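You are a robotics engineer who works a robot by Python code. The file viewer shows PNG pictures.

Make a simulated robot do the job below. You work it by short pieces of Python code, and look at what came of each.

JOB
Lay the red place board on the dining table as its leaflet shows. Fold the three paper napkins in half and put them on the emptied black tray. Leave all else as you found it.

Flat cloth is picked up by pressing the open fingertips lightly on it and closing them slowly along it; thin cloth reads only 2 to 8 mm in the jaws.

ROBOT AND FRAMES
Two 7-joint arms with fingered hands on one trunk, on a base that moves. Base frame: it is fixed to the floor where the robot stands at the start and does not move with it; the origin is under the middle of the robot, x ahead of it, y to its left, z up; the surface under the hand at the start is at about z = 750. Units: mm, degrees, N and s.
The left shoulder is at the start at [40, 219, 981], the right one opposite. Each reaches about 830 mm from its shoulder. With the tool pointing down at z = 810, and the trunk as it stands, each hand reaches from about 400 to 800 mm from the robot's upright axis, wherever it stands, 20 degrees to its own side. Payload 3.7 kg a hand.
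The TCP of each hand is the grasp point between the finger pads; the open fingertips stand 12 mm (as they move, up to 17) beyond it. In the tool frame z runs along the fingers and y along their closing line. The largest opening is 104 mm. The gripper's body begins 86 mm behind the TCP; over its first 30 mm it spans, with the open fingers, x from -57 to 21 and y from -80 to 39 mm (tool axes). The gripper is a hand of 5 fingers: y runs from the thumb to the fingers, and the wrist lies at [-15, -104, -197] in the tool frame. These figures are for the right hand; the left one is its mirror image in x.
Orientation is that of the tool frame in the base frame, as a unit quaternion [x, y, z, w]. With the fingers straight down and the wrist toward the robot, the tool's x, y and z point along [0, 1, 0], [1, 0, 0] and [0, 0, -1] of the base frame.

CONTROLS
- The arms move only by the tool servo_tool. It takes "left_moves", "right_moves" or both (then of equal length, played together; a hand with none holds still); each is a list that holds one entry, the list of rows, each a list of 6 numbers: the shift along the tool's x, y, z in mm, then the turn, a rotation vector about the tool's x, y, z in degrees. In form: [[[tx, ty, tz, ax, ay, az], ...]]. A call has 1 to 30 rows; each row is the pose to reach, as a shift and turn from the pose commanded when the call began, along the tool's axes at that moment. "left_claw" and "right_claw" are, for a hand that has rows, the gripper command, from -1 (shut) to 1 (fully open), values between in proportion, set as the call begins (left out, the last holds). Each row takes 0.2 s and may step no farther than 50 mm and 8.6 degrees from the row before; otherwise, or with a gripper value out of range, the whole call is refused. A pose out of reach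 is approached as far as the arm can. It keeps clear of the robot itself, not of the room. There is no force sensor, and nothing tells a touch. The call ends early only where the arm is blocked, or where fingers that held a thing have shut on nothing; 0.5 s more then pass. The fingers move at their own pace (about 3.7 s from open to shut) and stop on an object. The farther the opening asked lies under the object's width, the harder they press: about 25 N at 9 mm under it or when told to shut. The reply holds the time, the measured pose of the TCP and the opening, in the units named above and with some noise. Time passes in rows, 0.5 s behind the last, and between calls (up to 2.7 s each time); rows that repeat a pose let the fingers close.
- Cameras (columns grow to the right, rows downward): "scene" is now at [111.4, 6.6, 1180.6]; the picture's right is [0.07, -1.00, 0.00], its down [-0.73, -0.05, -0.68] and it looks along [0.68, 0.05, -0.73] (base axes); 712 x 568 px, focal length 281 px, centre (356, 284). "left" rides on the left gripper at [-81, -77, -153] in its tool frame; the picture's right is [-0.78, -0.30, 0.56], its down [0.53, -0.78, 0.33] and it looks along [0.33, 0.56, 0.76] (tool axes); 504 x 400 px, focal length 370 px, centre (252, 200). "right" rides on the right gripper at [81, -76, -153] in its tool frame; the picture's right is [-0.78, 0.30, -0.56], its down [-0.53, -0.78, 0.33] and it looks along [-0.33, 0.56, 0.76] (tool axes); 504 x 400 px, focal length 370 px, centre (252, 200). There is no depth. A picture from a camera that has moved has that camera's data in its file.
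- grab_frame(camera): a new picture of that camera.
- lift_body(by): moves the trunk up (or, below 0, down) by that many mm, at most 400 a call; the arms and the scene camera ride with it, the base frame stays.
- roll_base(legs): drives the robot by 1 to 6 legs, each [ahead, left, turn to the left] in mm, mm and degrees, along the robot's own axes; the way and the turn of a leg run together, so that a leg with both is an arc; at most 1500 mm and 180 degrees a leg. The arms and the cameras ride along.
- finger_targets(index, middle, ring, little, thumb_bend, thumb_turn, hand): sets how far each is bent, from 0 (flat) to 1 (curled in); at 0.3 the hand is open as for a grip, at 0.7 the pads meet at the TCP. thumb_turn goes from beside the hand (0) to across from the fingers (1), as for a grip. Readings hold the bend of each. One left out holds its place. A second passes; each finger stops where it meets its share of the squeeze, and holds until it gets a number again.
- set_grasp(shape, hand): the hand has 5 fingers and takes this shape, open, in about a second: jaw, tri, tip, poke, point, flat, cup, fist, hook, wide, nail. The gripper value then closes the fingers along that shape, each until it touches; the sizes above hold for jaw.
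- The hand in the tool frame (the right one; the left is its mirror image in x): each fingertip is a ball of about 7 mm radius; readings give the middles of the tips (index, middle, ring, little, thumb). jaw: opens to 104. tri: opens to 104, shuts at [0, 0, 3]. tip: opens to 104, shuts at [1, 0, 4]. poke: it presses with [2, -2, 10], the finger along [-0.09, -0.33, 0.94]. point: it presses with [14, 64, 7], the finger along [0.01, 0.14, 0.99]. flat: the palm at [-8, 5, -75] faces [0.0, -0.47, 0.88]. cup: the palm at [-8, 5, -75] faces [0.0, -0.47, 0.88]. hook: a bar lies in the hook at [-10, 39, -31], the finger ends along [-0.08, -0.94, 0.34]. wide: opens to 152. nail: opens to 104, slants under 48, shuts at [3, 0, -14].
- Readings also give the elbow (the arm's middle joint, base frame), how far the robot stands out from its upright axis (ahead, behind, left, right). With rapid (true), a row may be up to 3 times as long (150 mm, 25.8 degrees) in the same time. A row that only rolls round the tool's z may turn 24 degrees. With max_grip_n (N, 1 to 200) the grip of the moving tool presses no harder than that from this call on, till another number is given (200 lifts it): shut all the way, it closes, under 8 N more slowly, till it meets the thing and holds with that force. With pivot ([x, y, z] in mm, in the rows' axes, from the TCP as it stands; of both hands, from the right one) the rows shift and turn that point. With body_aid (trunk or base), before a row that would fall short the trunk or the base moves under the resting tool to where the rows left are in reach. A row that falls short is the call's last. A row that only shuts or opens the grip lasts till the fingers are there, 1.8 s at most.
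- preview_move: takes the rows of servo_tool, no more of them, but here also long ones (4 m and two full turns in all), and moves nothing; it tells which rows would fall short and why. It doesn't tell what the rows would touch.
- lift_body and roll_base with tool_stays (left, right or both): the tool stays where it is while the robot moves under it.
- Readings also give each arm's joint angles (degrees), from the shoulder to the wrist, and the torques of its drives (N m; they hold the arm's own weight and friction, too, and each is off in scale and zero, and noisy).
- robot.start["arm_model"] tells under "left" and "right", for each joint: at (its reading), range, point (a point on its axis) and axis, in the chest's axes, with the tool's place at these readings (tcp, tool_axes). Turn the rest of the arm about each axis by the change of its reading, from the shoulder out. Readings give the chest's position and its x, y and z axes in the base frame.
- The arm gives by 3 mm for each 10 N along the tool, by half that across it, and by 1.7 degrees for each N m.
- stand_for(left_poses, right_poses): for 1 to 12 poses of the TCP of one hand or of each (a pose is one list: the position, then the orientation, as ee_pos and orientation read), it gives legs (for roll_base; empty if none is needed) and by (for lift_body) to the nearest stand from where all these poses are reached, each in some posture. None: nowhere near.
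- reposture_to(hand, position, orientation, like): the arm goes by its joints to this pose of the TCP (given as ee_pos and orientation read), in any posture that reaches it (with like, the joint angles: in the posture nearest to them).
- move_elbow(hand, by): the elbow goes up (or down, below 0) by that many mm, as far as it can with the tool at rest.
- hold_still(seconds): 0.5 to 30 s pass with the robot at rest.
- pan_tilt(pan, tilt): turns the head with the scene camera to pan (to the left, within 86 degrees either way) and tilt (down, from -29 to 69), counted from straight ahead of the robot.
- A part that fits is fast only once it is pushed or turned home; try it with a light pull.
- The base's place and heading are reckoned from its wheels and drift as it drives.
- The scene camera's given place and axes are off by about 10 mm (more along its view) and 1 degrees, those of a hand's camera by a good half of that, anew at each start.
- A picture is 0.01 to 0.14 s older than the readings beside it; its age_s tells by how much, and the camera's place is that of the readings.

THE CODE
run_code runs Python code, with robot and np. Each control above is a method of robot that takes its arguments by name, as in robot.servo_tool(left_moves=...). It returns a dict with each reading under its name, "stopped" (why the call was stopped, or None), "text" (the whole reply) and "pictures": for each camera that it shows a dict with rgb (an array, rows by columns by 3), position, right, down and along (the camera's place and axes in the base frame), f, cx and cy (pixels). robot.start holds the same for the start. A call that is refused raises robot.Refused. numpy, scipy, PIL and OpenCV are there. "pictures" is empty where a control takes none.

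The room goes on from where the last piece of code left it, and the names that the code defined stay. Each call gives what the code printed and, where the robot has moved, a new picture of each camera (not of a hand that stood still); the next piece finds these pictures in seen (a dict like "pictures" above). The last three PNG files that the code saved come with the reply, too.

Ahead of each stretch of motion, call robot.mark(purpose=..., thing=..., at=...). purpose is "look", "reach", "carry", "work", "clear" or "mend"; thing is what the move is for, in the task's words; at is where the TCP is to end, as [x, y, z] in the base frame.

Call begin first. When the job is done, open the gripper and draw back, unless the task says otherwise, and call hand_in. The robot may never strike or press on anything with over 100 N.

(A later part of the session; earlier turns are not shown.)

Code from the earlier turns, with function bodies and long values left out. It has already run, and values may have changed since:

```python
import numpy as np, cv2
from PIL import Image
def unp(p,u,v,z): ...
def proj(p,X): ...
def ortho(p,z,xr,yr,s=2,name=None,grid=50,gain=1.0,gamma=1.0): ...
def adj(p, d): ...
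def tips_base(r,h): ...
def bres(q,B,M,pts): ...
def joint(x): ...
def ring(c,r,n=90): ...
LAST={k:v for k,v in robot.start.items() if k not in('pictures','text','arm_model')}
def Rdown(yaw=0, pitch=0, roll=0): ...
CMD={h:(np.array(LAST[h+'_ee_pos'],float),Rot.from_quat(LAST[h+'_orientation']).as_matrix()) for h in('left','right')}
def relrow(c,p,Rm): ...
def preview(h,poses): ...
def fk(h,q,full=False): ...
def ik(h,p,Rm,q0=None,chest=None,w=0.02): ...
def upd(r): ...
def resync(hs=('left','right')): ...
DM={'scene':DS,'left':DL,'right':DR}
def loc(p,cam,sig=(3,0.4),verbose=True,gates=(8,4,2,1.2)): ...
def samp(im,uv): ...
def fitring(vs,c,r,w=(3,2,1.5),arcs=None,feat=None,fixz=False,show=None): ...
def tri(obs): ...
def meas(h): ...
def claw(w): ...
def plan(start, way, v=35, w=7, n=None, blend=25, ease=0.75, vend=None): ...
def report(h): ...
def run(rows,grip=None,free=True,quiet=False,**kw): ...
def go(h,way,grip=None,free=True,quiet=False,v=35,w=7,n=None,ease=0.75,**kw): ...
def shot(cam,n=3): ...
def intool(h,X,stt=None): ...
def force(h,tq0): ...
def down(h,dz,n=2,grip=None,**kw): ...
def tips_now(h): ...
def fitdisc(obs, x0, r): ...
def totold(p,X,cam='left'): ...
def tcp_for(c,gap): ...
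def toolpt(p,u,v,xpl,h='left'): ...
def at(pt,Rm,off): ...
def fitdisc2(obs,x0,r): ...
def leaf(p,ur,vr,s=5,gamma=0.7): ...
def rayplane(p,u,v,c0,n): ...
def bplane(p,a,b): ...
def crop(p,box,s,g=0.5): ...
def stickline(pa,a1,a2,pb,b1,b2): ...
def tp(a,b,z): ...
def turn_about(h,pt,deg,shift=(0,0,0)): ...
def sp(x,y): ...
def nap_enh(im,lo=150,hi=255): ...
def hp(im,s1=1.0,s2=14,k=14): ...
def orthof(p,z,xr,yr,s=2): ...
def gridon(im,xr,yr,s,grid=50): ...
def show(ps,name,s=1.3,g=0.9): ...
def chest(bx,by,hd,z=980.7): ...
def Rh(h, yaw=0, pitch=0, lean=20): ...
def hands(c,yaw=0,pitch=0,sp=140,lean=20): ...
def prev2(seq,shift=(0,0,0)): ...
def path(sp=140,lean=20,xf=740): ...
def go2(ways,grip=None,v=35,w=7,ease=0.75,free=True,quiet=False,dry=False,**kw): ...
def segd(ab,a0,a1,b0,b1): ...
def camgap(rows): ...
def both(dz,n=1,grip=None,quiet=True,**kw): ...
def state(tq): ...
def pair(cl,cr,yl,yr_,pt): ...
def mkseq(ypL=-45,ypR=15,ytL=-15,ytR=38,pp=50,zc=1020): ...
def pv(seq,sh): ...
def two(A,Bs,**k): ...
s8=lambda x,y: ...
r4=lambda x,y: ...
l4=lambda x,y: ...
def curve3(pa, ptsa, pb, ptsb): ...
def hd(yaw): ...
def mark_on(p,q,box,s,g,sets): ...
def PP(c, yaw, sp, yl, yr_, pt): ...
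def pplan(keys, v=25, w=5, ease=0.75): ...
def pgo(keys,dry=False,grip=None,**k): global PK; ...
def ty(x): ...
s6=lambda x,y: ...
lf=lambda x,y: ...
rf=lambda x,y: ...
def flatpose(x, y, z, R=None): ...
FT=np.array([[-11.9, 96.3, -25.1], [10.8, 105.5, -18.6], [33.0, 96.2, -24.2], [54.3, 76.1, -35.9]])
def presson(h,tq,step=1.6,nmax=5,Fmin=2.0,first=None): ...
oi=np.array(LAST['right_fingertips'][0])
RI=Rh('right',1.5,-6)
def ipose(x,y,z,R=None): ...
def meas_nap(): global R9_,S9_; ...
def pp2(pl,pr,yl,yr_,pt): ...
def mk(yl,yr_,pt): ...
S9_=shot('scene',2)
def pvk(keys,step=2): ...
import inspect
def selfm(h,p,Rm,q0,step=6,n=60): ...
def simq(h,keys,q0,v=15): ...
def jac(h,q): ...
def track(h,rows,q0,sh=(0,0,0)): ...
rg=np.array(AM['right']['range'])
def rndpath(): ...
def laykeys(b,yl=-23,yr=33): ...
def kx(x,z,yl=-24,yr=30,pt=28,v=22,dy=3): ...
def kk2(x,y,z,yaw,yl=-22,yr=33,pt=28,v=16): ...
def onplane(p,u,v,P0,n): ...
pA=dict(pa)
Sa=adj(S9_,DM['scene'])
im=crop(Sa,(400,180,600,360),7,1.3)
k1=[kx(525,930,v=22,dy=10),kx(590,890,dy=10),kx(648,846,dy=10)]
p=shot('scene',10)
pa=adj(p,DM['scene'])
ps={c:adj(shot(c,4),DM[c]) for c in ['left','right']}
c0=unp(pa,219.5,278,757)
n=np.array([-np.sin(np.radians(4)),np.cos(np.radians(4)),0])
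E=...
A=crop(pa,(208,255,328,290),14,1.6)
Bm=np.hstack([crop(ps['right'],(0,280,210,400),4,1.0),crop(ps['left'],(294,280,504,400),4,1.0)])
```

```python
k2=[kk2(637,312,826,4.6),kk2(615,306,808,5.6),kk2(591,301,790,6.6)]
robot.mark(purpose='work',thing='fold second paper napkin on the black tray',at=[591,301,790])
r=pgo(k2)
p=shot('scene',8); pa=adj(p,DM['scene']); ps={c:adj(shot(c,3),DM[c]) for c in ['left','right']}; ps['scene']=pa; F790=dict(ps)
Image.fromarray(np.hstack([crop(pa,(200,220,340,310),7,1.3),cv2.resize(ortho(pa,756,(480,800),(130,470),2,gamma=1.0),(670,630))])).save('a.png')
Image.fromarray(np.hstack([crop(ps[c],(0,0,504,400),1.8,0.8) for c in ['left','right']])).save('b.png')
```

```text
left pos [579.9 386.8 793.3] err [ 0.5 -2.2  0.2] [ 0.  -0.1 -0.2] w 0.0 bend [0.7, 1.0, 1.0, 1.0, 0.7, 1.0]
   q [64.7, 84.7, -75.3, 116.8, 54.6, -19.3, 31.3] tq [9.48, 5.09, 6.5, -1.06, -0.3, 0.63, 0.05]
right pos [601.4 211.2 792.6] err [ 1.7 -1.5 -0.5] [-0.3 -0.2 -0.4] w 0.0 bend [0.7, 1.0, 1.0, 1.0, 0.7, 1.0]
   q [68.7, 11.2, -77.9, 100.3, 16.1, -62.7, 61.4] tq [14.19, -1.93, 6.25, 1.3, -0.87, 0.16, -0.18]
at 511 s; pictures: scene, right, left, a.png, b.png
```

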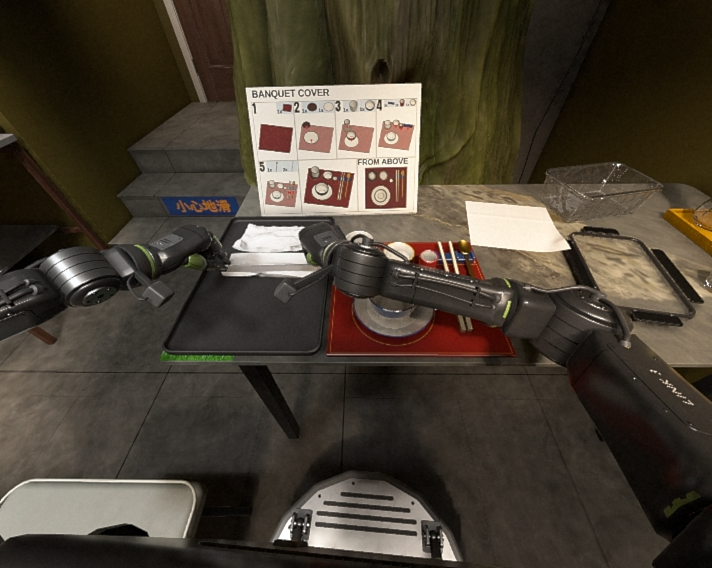

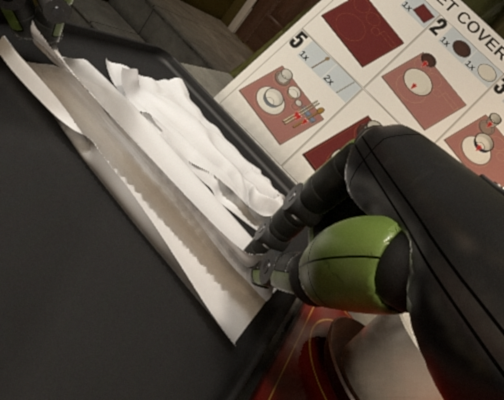

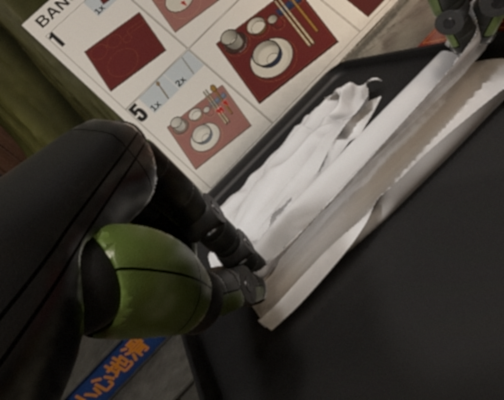

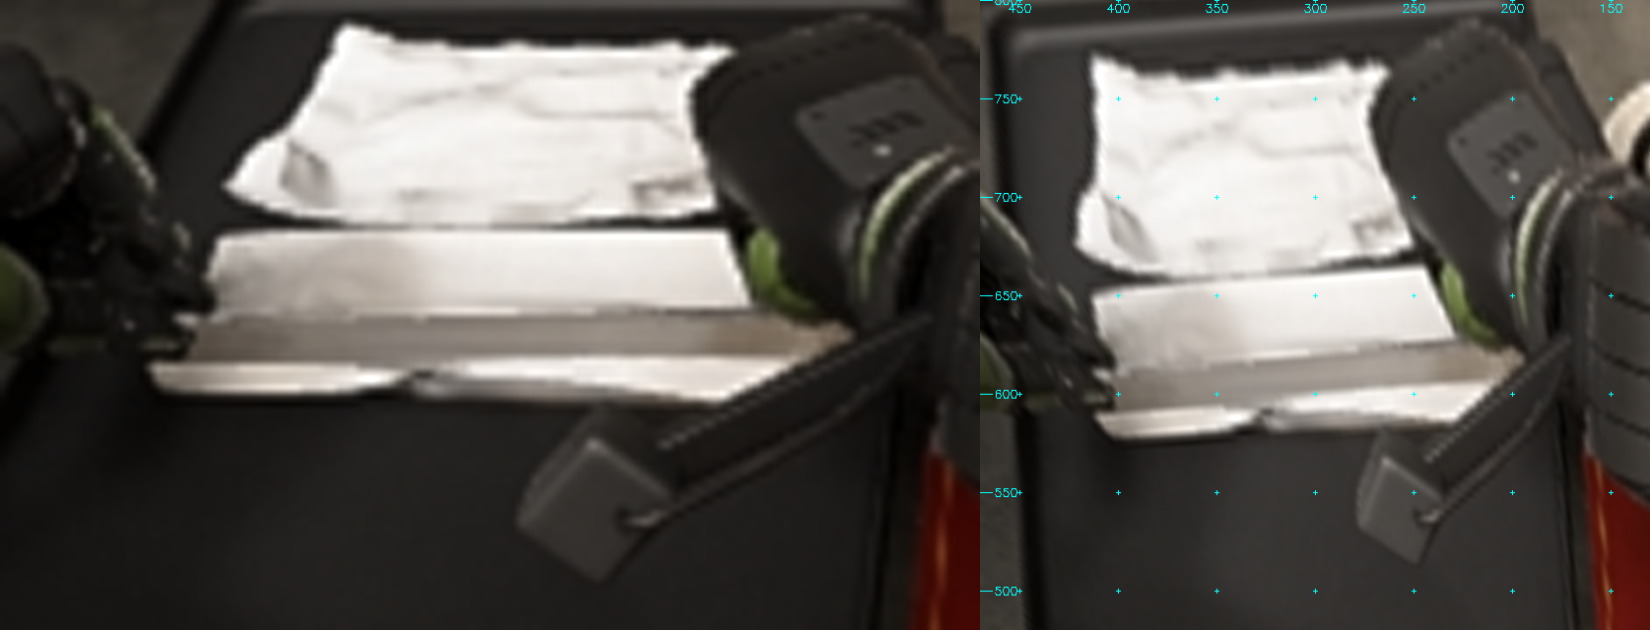

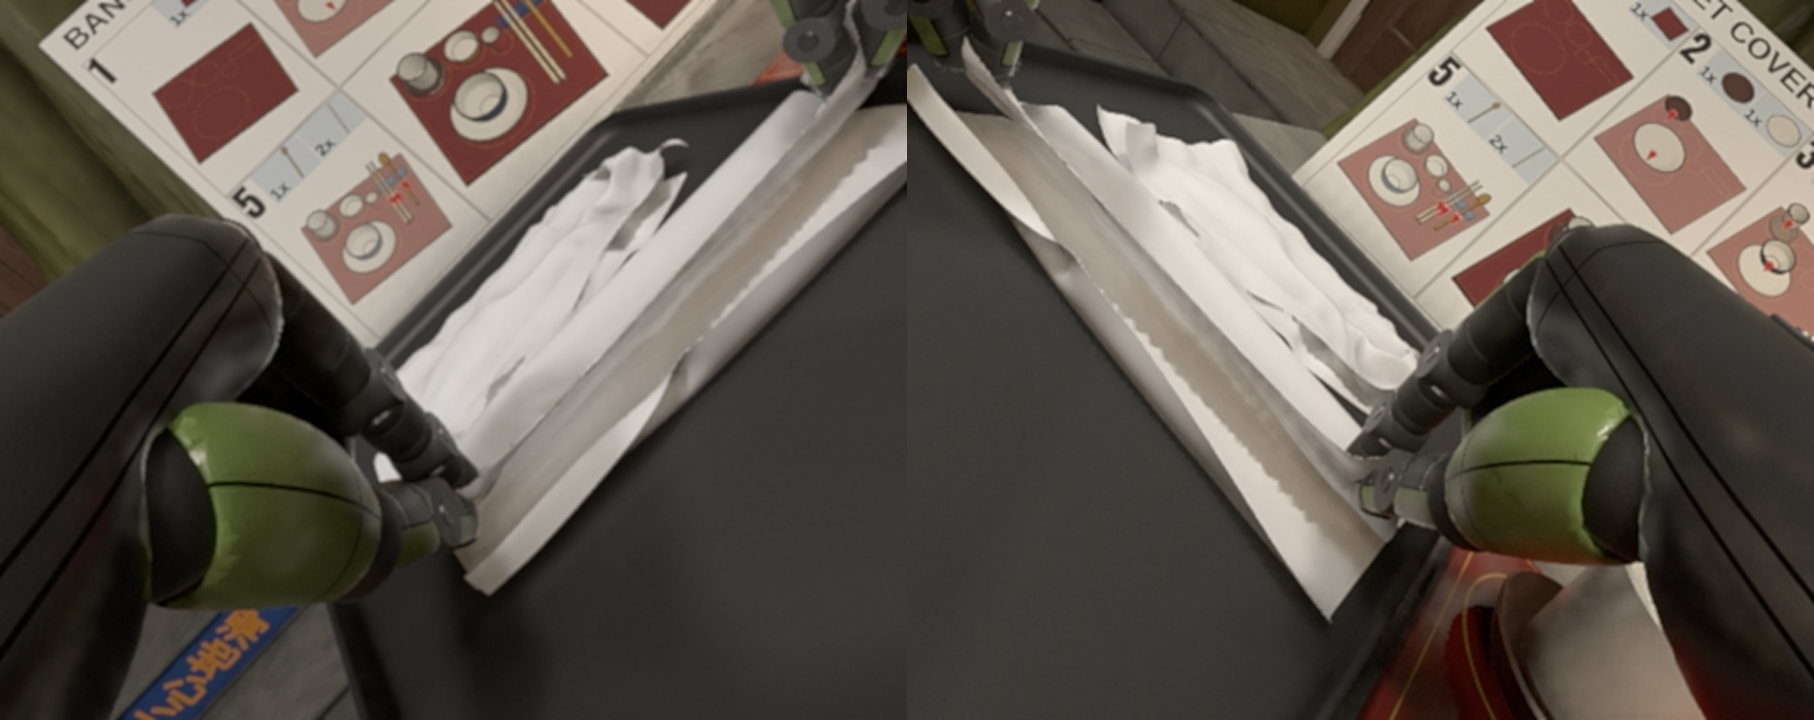

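```python
print('flap L top',tri([(pa,221.5,272.3),(ps['left'],258,320),(ps['right'],2,36)]))
print('flap L low',tri([(pa,223.5,276),(ps['left'],271,330)]))
print('kink top',tri([(pa,259,272.5),(ps['left'],378,197),(ps['right'],84,135)]))
print('kink base',tri([(pa,260,276.5),(ps['left'],381,219),(ps['right'],88,152)]))
print('R corner',[unp(ps['right'],235,345,z).round(0) for z in (757,765,772)],[proj(ps['left'],unp(ps['right'],235,345,z)).round(0) for z in (757,765,772)])
A=np.hstack([crop(ps['left'],(230,250,350,350),7,1.0),crop(ps['right'],(0,10,120,110),7,1.0)])
Bm=np.hstack([crop(ps['left'],(384,0,504,130),7,1.0),crop(ps['right'],(180,230,300,360),7,1.0)])
Image.fromarray(np.vstack([A,Bm])).save('a.png')
```

```text
flap L top (array([576.8676993 , 399.83160148, 771.7130647 ]), [array([ 0.2, -1.2]), array([0.7, 0.2]), array([-4.4,  0.7])])
flap L low (array([573.83411152, 398.63360341, 762.41684714]), [array([-0.2, -0.7]), array([2.7, 1.7])])
kink top (array([572.88397374, 315.47473899, 778.35397063]), [array([ 0.2, -0.2]), array([-0.7, -0.5]), array([-2. ,  0.4])])
kink base (array([581.25582196, 318.55828206, 761.65037552]), [array([ 1.1, -1.5]), array([-2., -2.]), array([-10. ,   1.3])])
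R corner [array([591., 186., 757.]), array([581., 187., 765.]), array([573., 188., 772.])] [array([542.,  51.]), array([554.,  39.]), array([566.,  27.])]
at 511 s; pictures: a.png
```

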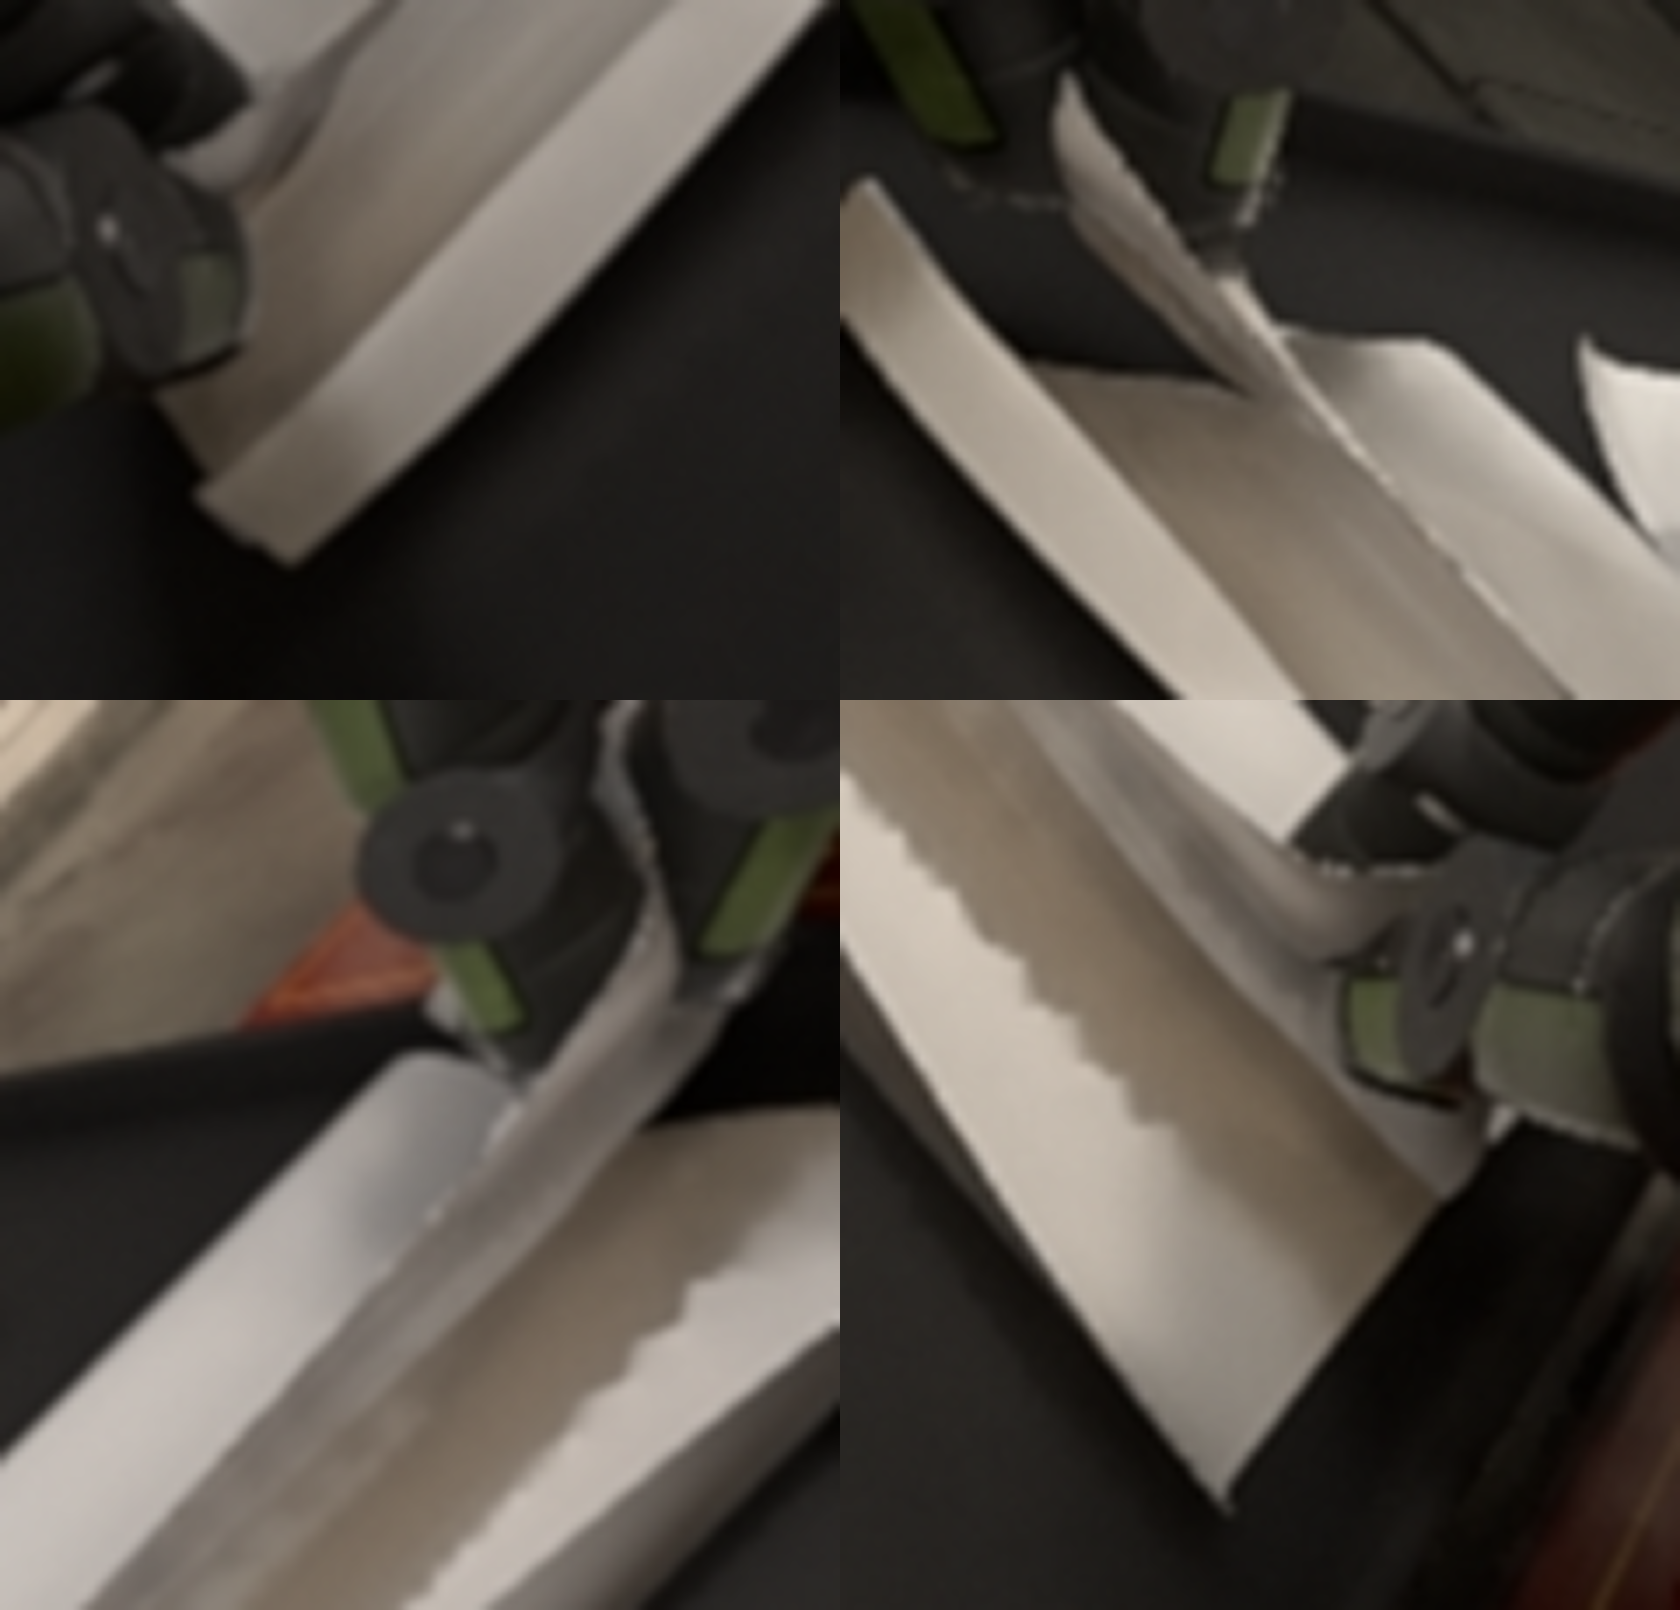

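```python
k3=[kk2(590,301,777,6.4,v=8),kk2(582,300,771.5,6.2,v=8),kk2(573,299.5,770.5,6.2,v=8)]
robot.mark(purpose='work',thing='fold second paper napkin on the black tray',at=[573,299,770])
r=pgo(k3)
p=shot('scene',8); pa=adj(p,DM['scene']); ps={c:adj(shot(c,3),DM[c]) for c in ['left','right']}; ps['scene']=pa; F771=dict(ps)
Image.fromarray(np.hstack([crop(pa,(200,220,340,310),7,1.3),cv2.resize(ortho(pa,756,(480,800),(130,470),2,gamma=1.0),(670,630))])).save('a.png')
Image.fromarray(np.hstack([crop(ps[c],(0,0,504,400),1.8,0.8) for c in ['left','right']])).save('b.png')
```

```text
left pos [562.8 385.1 773.8] err [ 0.8 -2.5  0.2] [ 0.1 -0.  -0.1] w 0.0 bend [0.7, 1.0, 1.0, 1.0, 0.7, 1.0]
   q [60.1, 86.6, -75.3, 119.3, 42.5, -16.5, 41.9] tq [8.62, 6.64, 6.48, -0.23, -0.28, 0.58, 0.11]
right pos [582.2 209.6 773. ] err [ 1.1 -1.5 -0.6] [-0.3 -0.2 -0.4] w 0.0 bend [0.7, 1.0, 1.0, 1.0, 0.7, 1.0]
   q [66.2, 12.0, -79.9, 103.5, 12.2, -64.0, 64.0] tq [13.47, -2.34, 6.14, 1.85, -0.91, 0.05, -0.09]
at 512 s; pictures: scene, right, left, a.png, b.png
```

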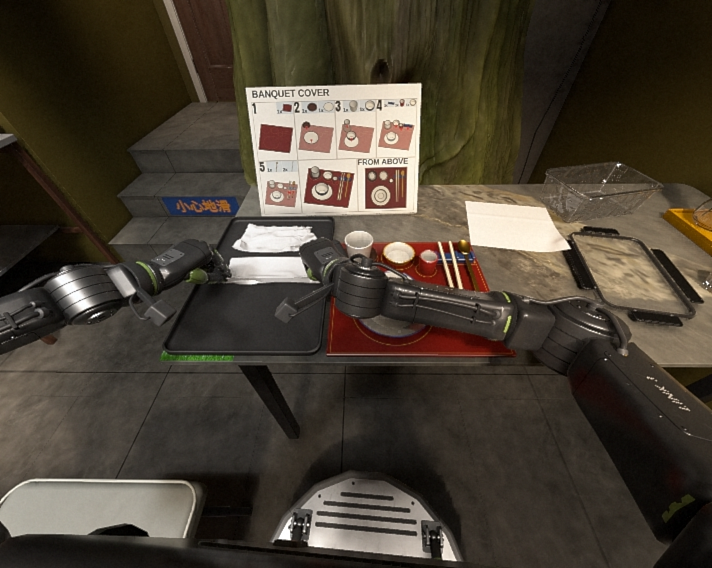

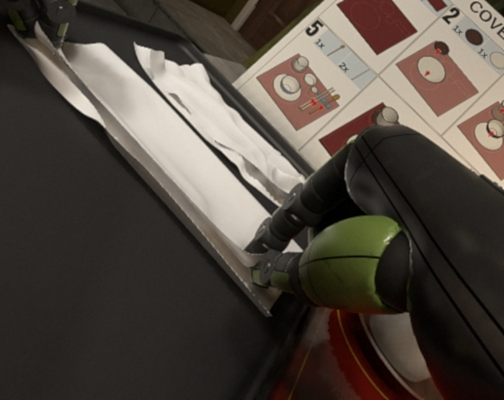

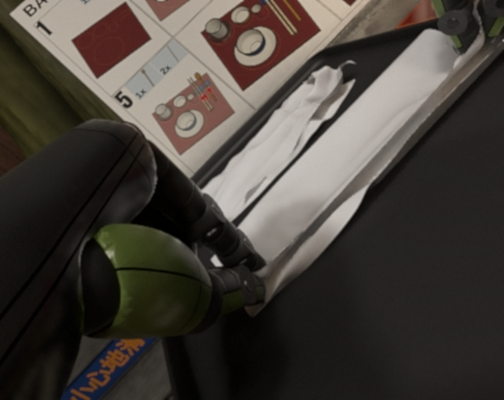

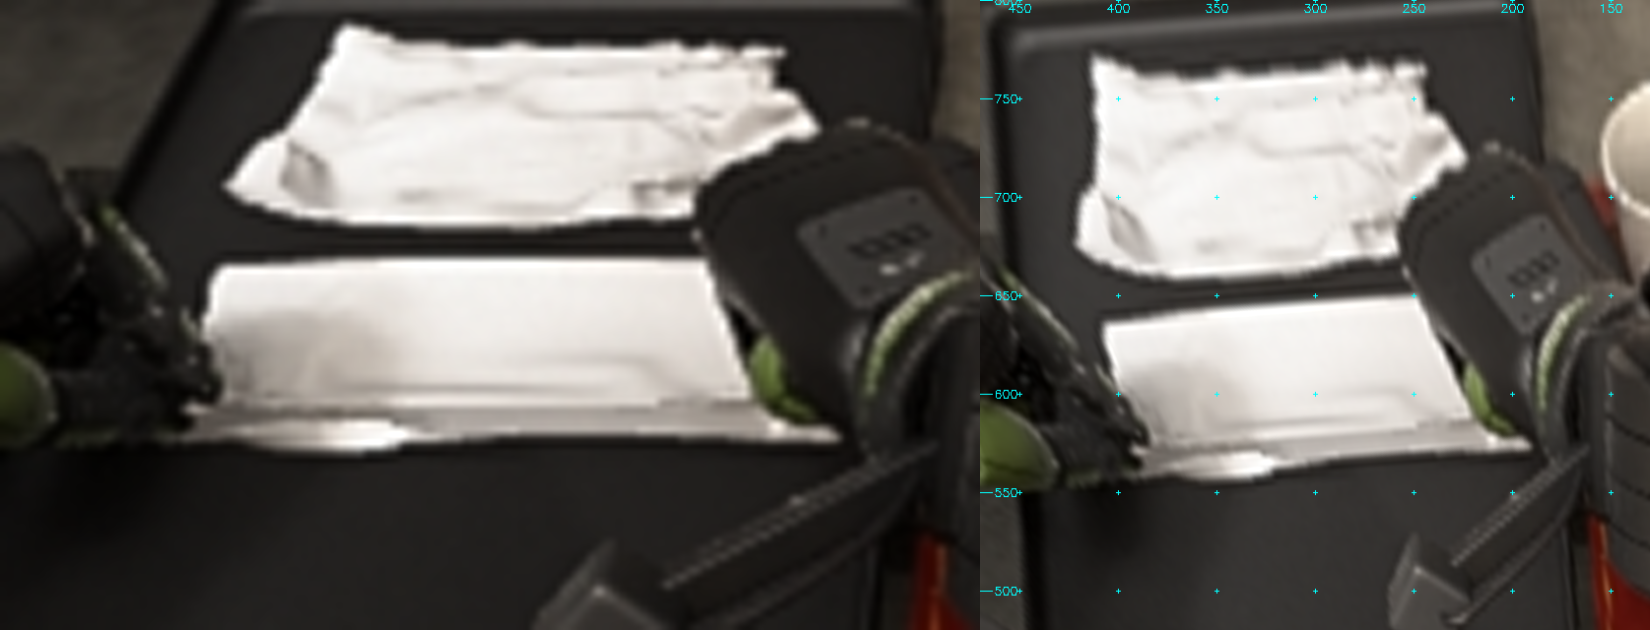

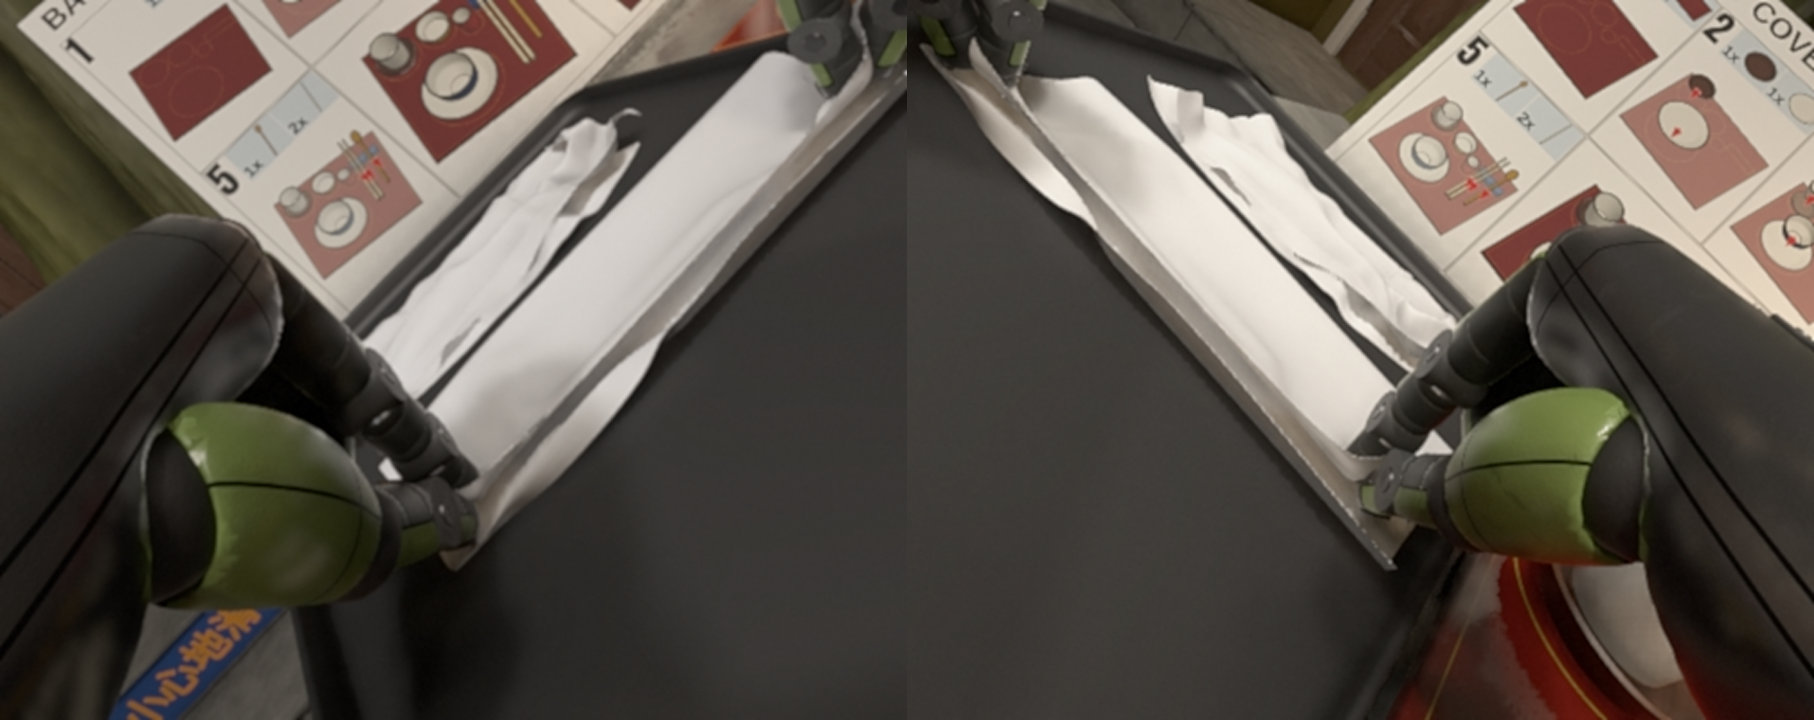

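```python
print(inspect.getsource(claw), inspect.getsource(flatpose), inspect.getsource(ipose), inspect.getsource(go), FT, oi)
robot.mark(purpose='clear',thing='second paper napkin',at=[545,299,825])
rows={}
for h in ['left','right']:
    p0,R0_=CMD[h]; z=R0_[:,2]
    rows[h]=[(p0+[0,0,1.5],R0_),(p0+[0,0,3],R0_),(p0+[0,0,3]-2*z,R0_),(p0+[0,0,3]-6*z,R0_),(p0+[0,0,3]-13*z,R0_),(p0+[0,0,3]-23*z,R0_),(p0+[0,0,3]-36*z,R0_),(p0+[0,0,3]-48*z,R0_),(p0+[0,0,3]-55*z,R0_)]
r=run(rows,{'left':claw(22),'right':claw(22)},free=False,max_grip_n=200)
p=shot('scene',8); pa=adj(p,DM['scene']); ps={c:adj(shot(c,3),DM[c]) for c in ['left','right']}; ps['scene']=pa; FRel=dict(ps)
Image.fromarray(np.hstack([crop(pa,(200,220,340,310),7,1.3),cv2.resize(ortho(pa,756,(480,800),(130,470),2,gamma=1.0),(670,630))])).save('a.png')
Image.fromarray(np.hstack([crop(ps[c],(0,0,504,400),1.8,0.8) for c in ['left','right']])).save('b.png')
```

```text
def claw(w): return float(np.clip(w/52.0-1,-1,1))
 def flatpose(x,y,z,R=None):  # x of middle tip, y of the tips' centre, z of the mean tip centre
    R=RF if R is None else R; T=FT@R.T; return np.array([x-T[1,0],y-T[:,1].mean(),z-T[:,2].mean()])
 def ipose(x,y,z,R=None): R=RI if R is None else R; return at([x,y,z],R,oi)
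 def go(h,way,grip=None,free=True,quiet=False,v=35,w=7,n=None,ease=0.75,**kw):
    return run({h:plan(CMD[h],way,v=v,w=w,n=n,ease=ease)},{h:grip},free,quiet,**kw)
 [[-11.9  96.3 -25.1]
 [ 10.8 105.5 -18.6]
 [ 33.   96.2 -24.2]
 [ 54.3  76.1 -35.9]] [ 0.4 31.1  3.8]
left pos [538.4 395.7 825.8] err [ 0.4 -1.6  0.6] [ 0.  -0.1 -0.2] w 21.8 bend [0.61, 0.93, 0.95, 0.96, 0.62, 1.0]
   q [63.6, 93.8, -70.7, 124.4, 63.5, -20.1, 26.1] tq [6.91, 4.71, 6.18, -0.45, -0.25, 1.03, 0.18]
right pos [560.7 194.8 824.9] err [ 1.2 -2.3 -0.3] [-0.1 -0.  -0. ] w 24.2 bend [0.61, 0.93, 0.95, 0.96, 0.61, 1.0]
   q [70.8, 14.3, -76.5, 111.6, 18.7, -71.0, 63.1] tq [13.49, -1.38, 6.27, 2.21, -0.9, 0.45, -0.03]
at 515 s; pictures: scene, right, left, a.png, b.png
```

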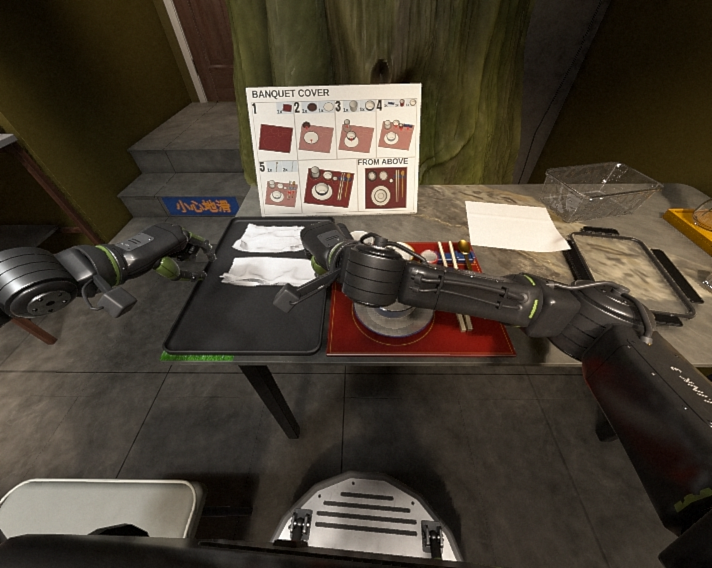

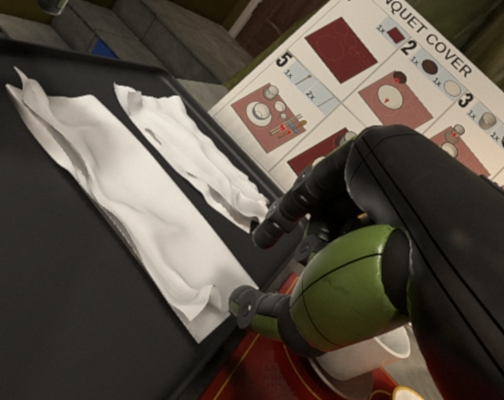

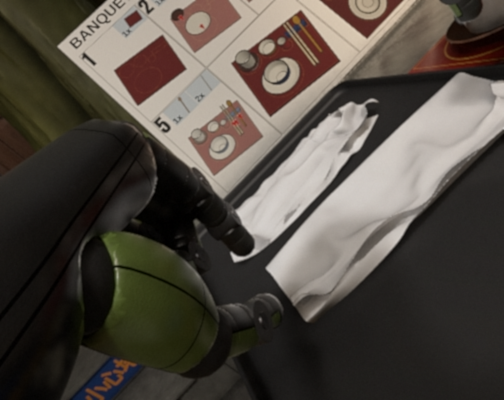

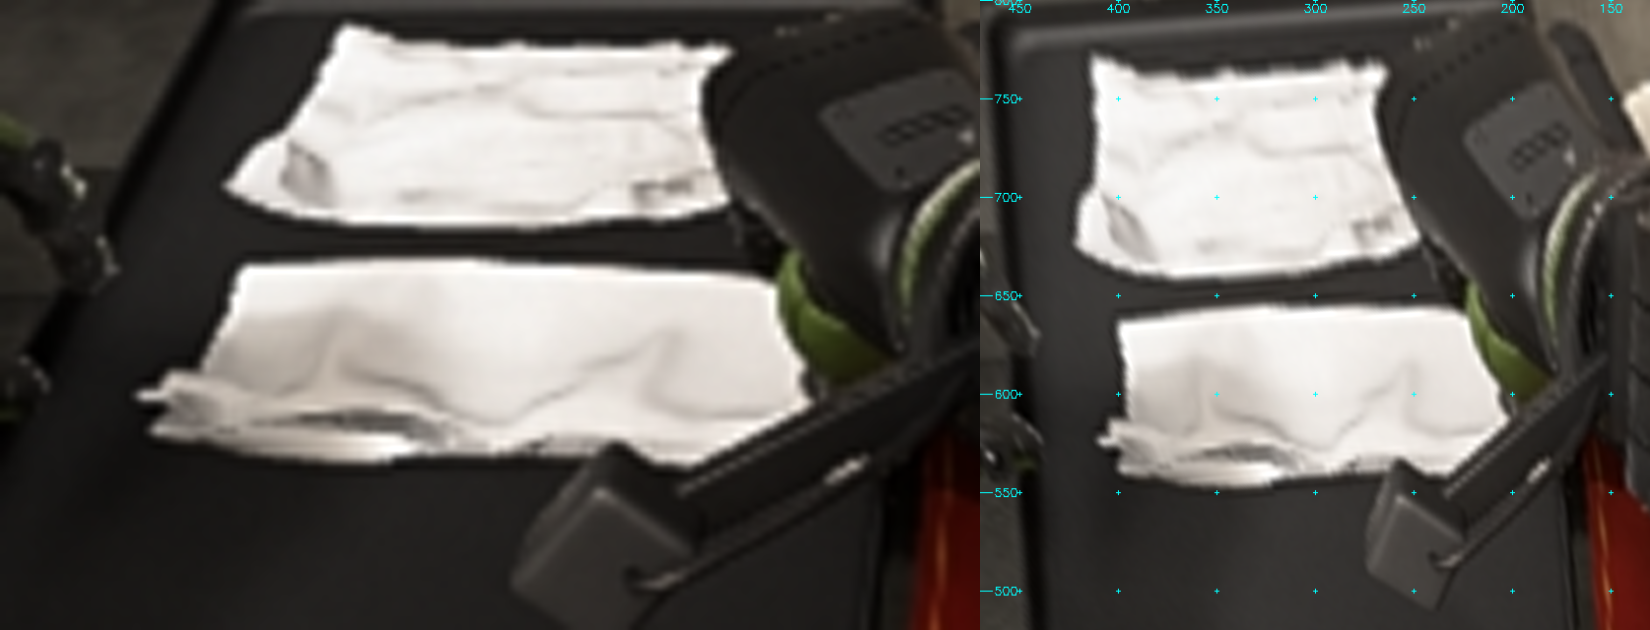

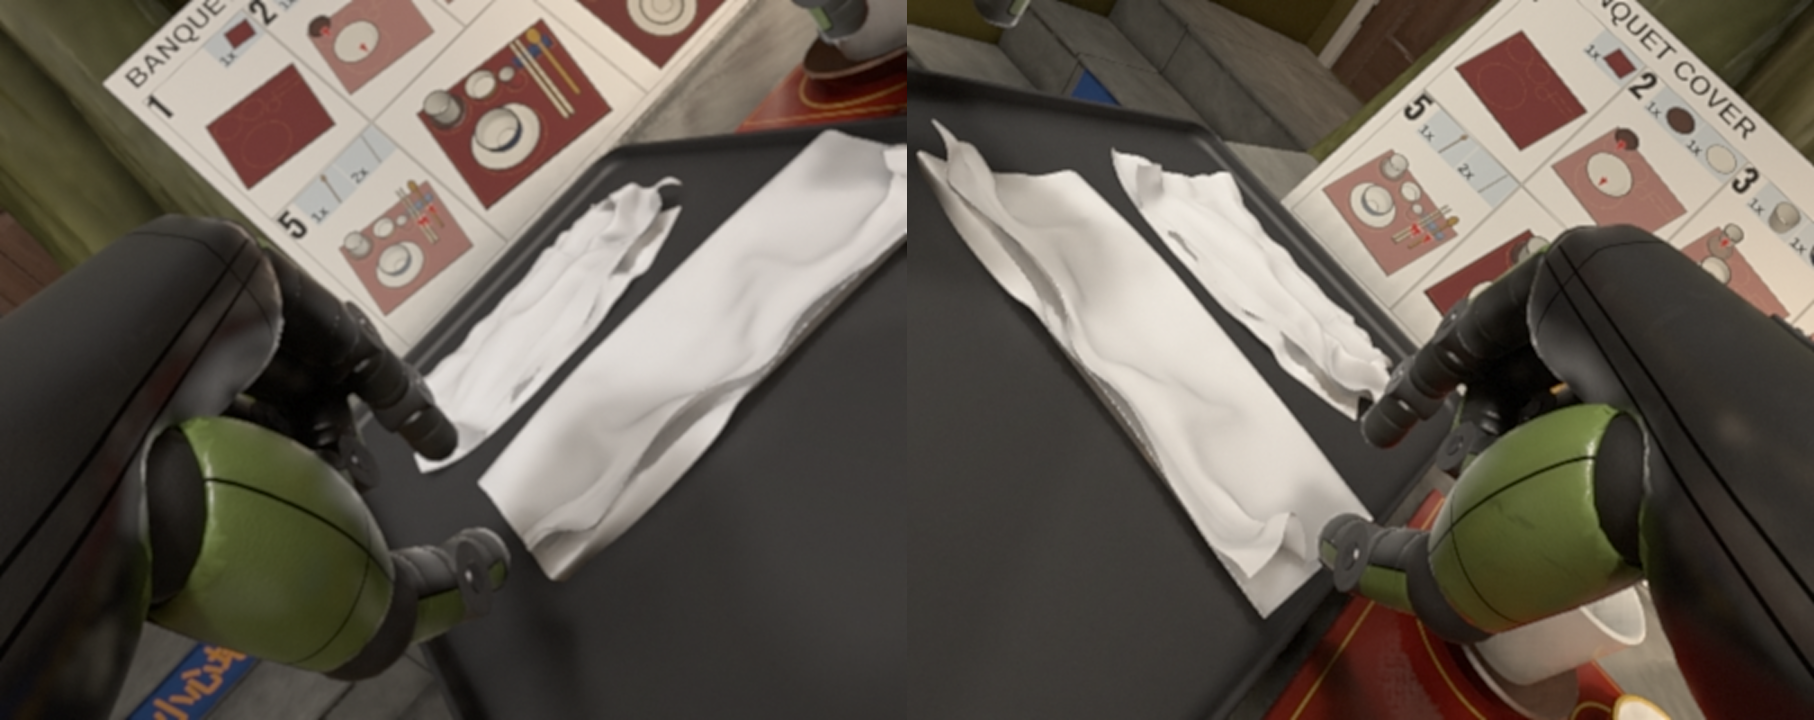

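```python
print(RI)
pl=loc(p,'scene',sig=(4,0.4),gates=(10,5,2,1.2))
Image.fromarray(np.hstack([ortho(pa,751,(400,960),(-480,-100),1.8,gamma=1.3),ortho(adj(S9_,DM['scene']),751,(400,960),(-480,-100),1.8,gamma=1.3)])).save('a.png')
```

```text
[[ 0.0111403   0.9941811  -0.10714401]
 [ 0.94030646  0.02603355  0.33933172]
 [ 0.34014652 -0.10452846 -0.93454489]]
scene 202 0.27 [ 2.05  0.79 -1.11 -0.01  0.14  0.23]
at 515 s; pictures: a.png
```

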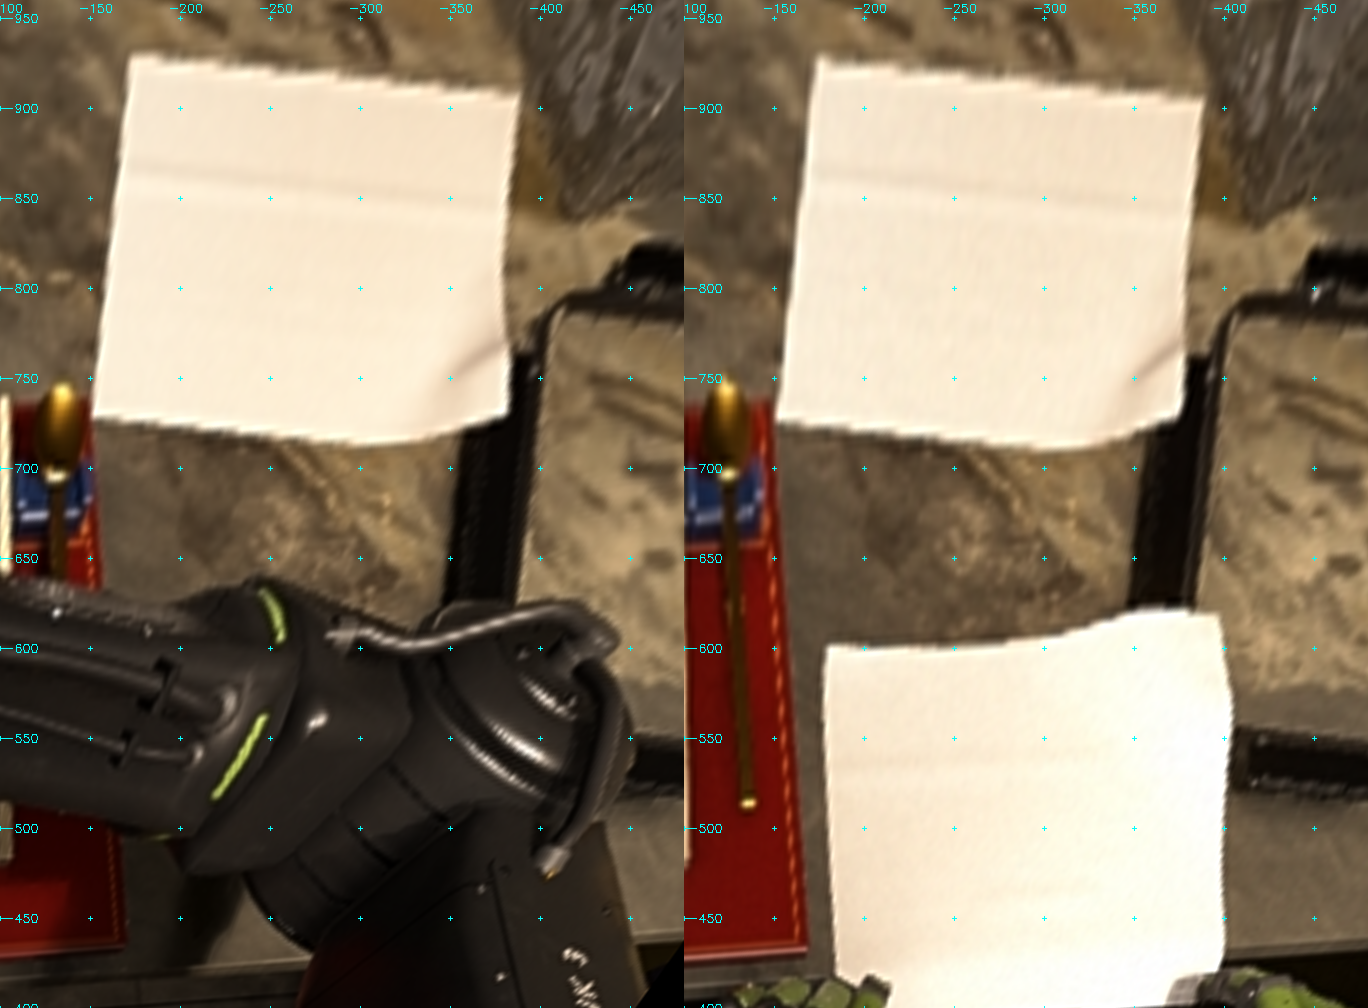

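```python
def force(h,tq0):
    C=np.array(LAST['chest axes']).T; J=C@jac(h,LAST[h+'_joint angles'])[2][:3]/1000; d=np.array(LAST[h+'_joint torques'])-np.array(tq0); W=1/np.array([.5,.4,.25,.25,.06,.06,.05])
    return -np.linalg.lstsq(J.T*W[:,None],d*W,rcond=None)[0]
RI3=Rh('right',-3,-6)
way=[([565,150,885],Rdown(28,22,3)),([620,-60,900],Rdown(12,8,12)),(ipose(755,-255,840,RI3),RI3),(ipose(775,-268,790,RI3),RI3,25),(ipose(775,-268,768,RI3),RI3,12)]
rows={'right':plan(CMD['right'],way,v=40,w=7)}
print(len(rows['right']),preview('right',rows['right'][:30])[:300])
Q=track('right',rows['right'],LAST['right_joint angles']); print(np.minimum(Q-rg[:,0],rg[:,1]-Q).min(0).round(0),Q[-1].round(0))
C=np.array(LAST['chest axes']).T; c=np.array(LAST['chest position'])
for q in Q[::3]: pts=(C@jac('right',q)[3].T).T+c; print(pts[3].round(0),pts[5].round(0))
Q2=track('right',[(ipose(x,-285,759,RI3),RI3) for x in range(775,440,-15)],Q[-1]); print(np.minimum(Q2-rg[:,0],rg[:,1]-Q2).min(0).round(0),Q2[-1].round(0))
```

```text
19 every row is in reach
right fingertips at the last pose, as now bent (base frame): [[761.0, -269.0, 769.0], [743.0, -294.0, 816.0], [739.0, -312.0, 818.0], [737.0, -325.0, 821.0], [724.0, -268.0, 774.0]]
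[ 92.  38.  72.  30.  86.  37. 109.] [ 74.  39. -53.  46.  78. -67.  10.]
[ 412. -206.  890.] [415.  78. 963.]
[ 404. -264.  928.] [ 443.    5. 1039.]
[ 366. -334.  937.] [ 485.  -97. 1063.]
[ 338. -366.  938.] [ 543. -197. 1063.]
[ 343. -361.  941.] [ 610. -296. 1044.]
[ 364. -336.  936.] [ 652. -343.  995.]
[ 365. -332.  924.] [ 655. -345.  965.]
[ 96.  38.  88.  16.  70.  48. 137.] [ 44. 109. -59. 128.  94. -35.  32.]
at 515 s; pictures: scene
```

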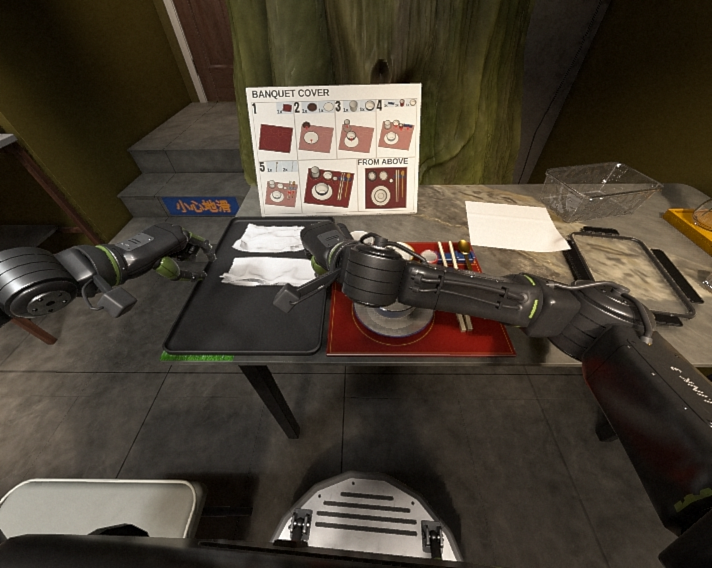

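```python
robot.mark(purpose='reach',thing='third paper napkin',at=ipose(775,-268,759,RI3).round(0).tolist())
r=run(rows,{'right':claw(48)},free=False)
tq0=list(LAST['right_joint torques']); print(tips_base(LAST,'right').round(1),LAST['right_fingertips'])
if not r['stopped']:
    run({'right':[(ipose(775,-268,z,RI3),RI3) for z in (763,760,759)]},free=False); print(force('right',tq0).round(1),tips_base(LAST,'right')[[0,4]].round(1))
```

```text
right pos [ 744.9 -269.9  774.5] err [ 0.5 -1.8 -0.2] [0.1 0.1 0.2] w 47.6 bend [0.51, 0.93, 0.95, 0.96, 0.52, 1.0]
   q [74.0, 38.8, -51.6, 46.0, 76.4, -67.9, 9.4] tq [16.33, 1.99, 4.49, 3.05, 0.15, 0.65, -0.01]
[[ 775.4 -269.8  767.9]
 [ 744.3 -294.5  814.9]
 [ 739.5 -311.7  818.2]
 [ 739.5 -324.7  820.8]
 [ 713.1 -267.5  774.8]] [[0.3, 31.0, 3.7], [-9.3, -3.7, -46.2], [-24.7, -8.0, -54.9], [-35.9, -7.6, -61.9], [-0.3, -31.7, 3.2]]
right pos [ 745.1 -270.6  768.8] err [ 0.7 -2.5  3.1] [ 0.1 -0.3  0. ] w 47.2 bend [0.52, 0.93, 0.95, 0.96, 0.52, 1.0]
   q [73.1, 38.9, -51.3, 46.1, 76.4, -66.8, 9.2] tq [12.57, 0.57, 2.95, 2.14, -0.03, 0.03, -0.14]
[ 0.3 -1.3  5.9] [[ 775.9 -270.9  762.6]
 [ 713.3 -268.1  768.9]]
at 520 s; pictures: scene, right
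```

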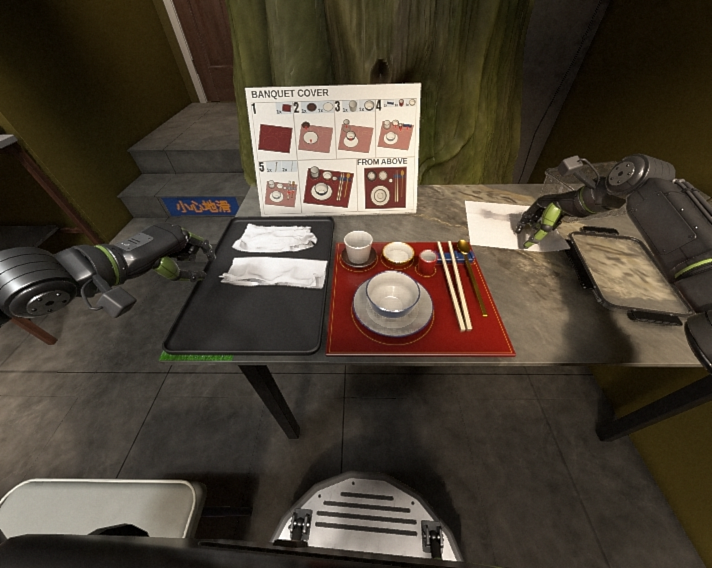

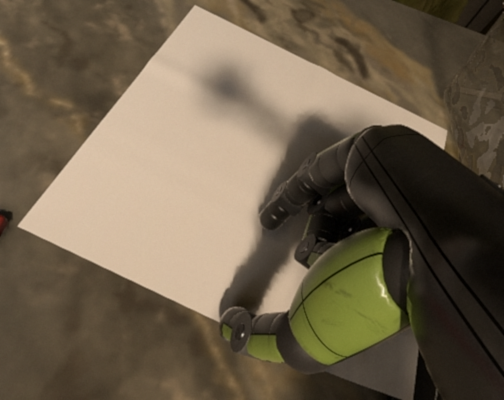

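```python
robot.mark(purpose='carry',thing='third paper napkin: slide it to the table edge',at=ipose(650,-283,759,RI).round(0).tolist())
Rm_=Rh('right',-1.5,-6)
r=go('right',[(ipose(735,-274,759,Rm_),Rm_),(ipose(650,-283,758.7,RI),RI)],v=9,free=False)
print(force('right',tq0).round(1),tips_base(LAST,'right')[[0,4]].round(1))
def look3(xr=(380,960),yr=(-480,-100)):
    global Sx,Rx
    Sx=adj(shot('scene',4),DM['scene']); Rx=adj(shot('right',3),DM['right'])
    Image.fromarray(np.hstack([ortho(Sx,751,xr,yr,1.8,gamma=1.3),ortho(Rx,752,xr,yr,1.8,gamma=1.0)])).save('a.png')
look3()
```

```text
right pos [ 620.9 -288.4  769.7] err [ 1.4 -2.9  4.3] [ 0.2 -0.9 -0.2] w 46.8 bend [0.5, 0.93, 0.95, 0.96, 0.52, 1.0]
   q [57.1, 64.2, -47.7, 84.8, 84.5, -64.7, 19.3] tq [8.26, 4.89, 3.72, 1.35, 0.09, -0.7, -0.09]
[5.6 2.2 2.6] [[ 651.6 -286.5  763.4]
 [ 589.  -288.3  769.4]]
at 524 s; pictures: scene, right, a.png
```

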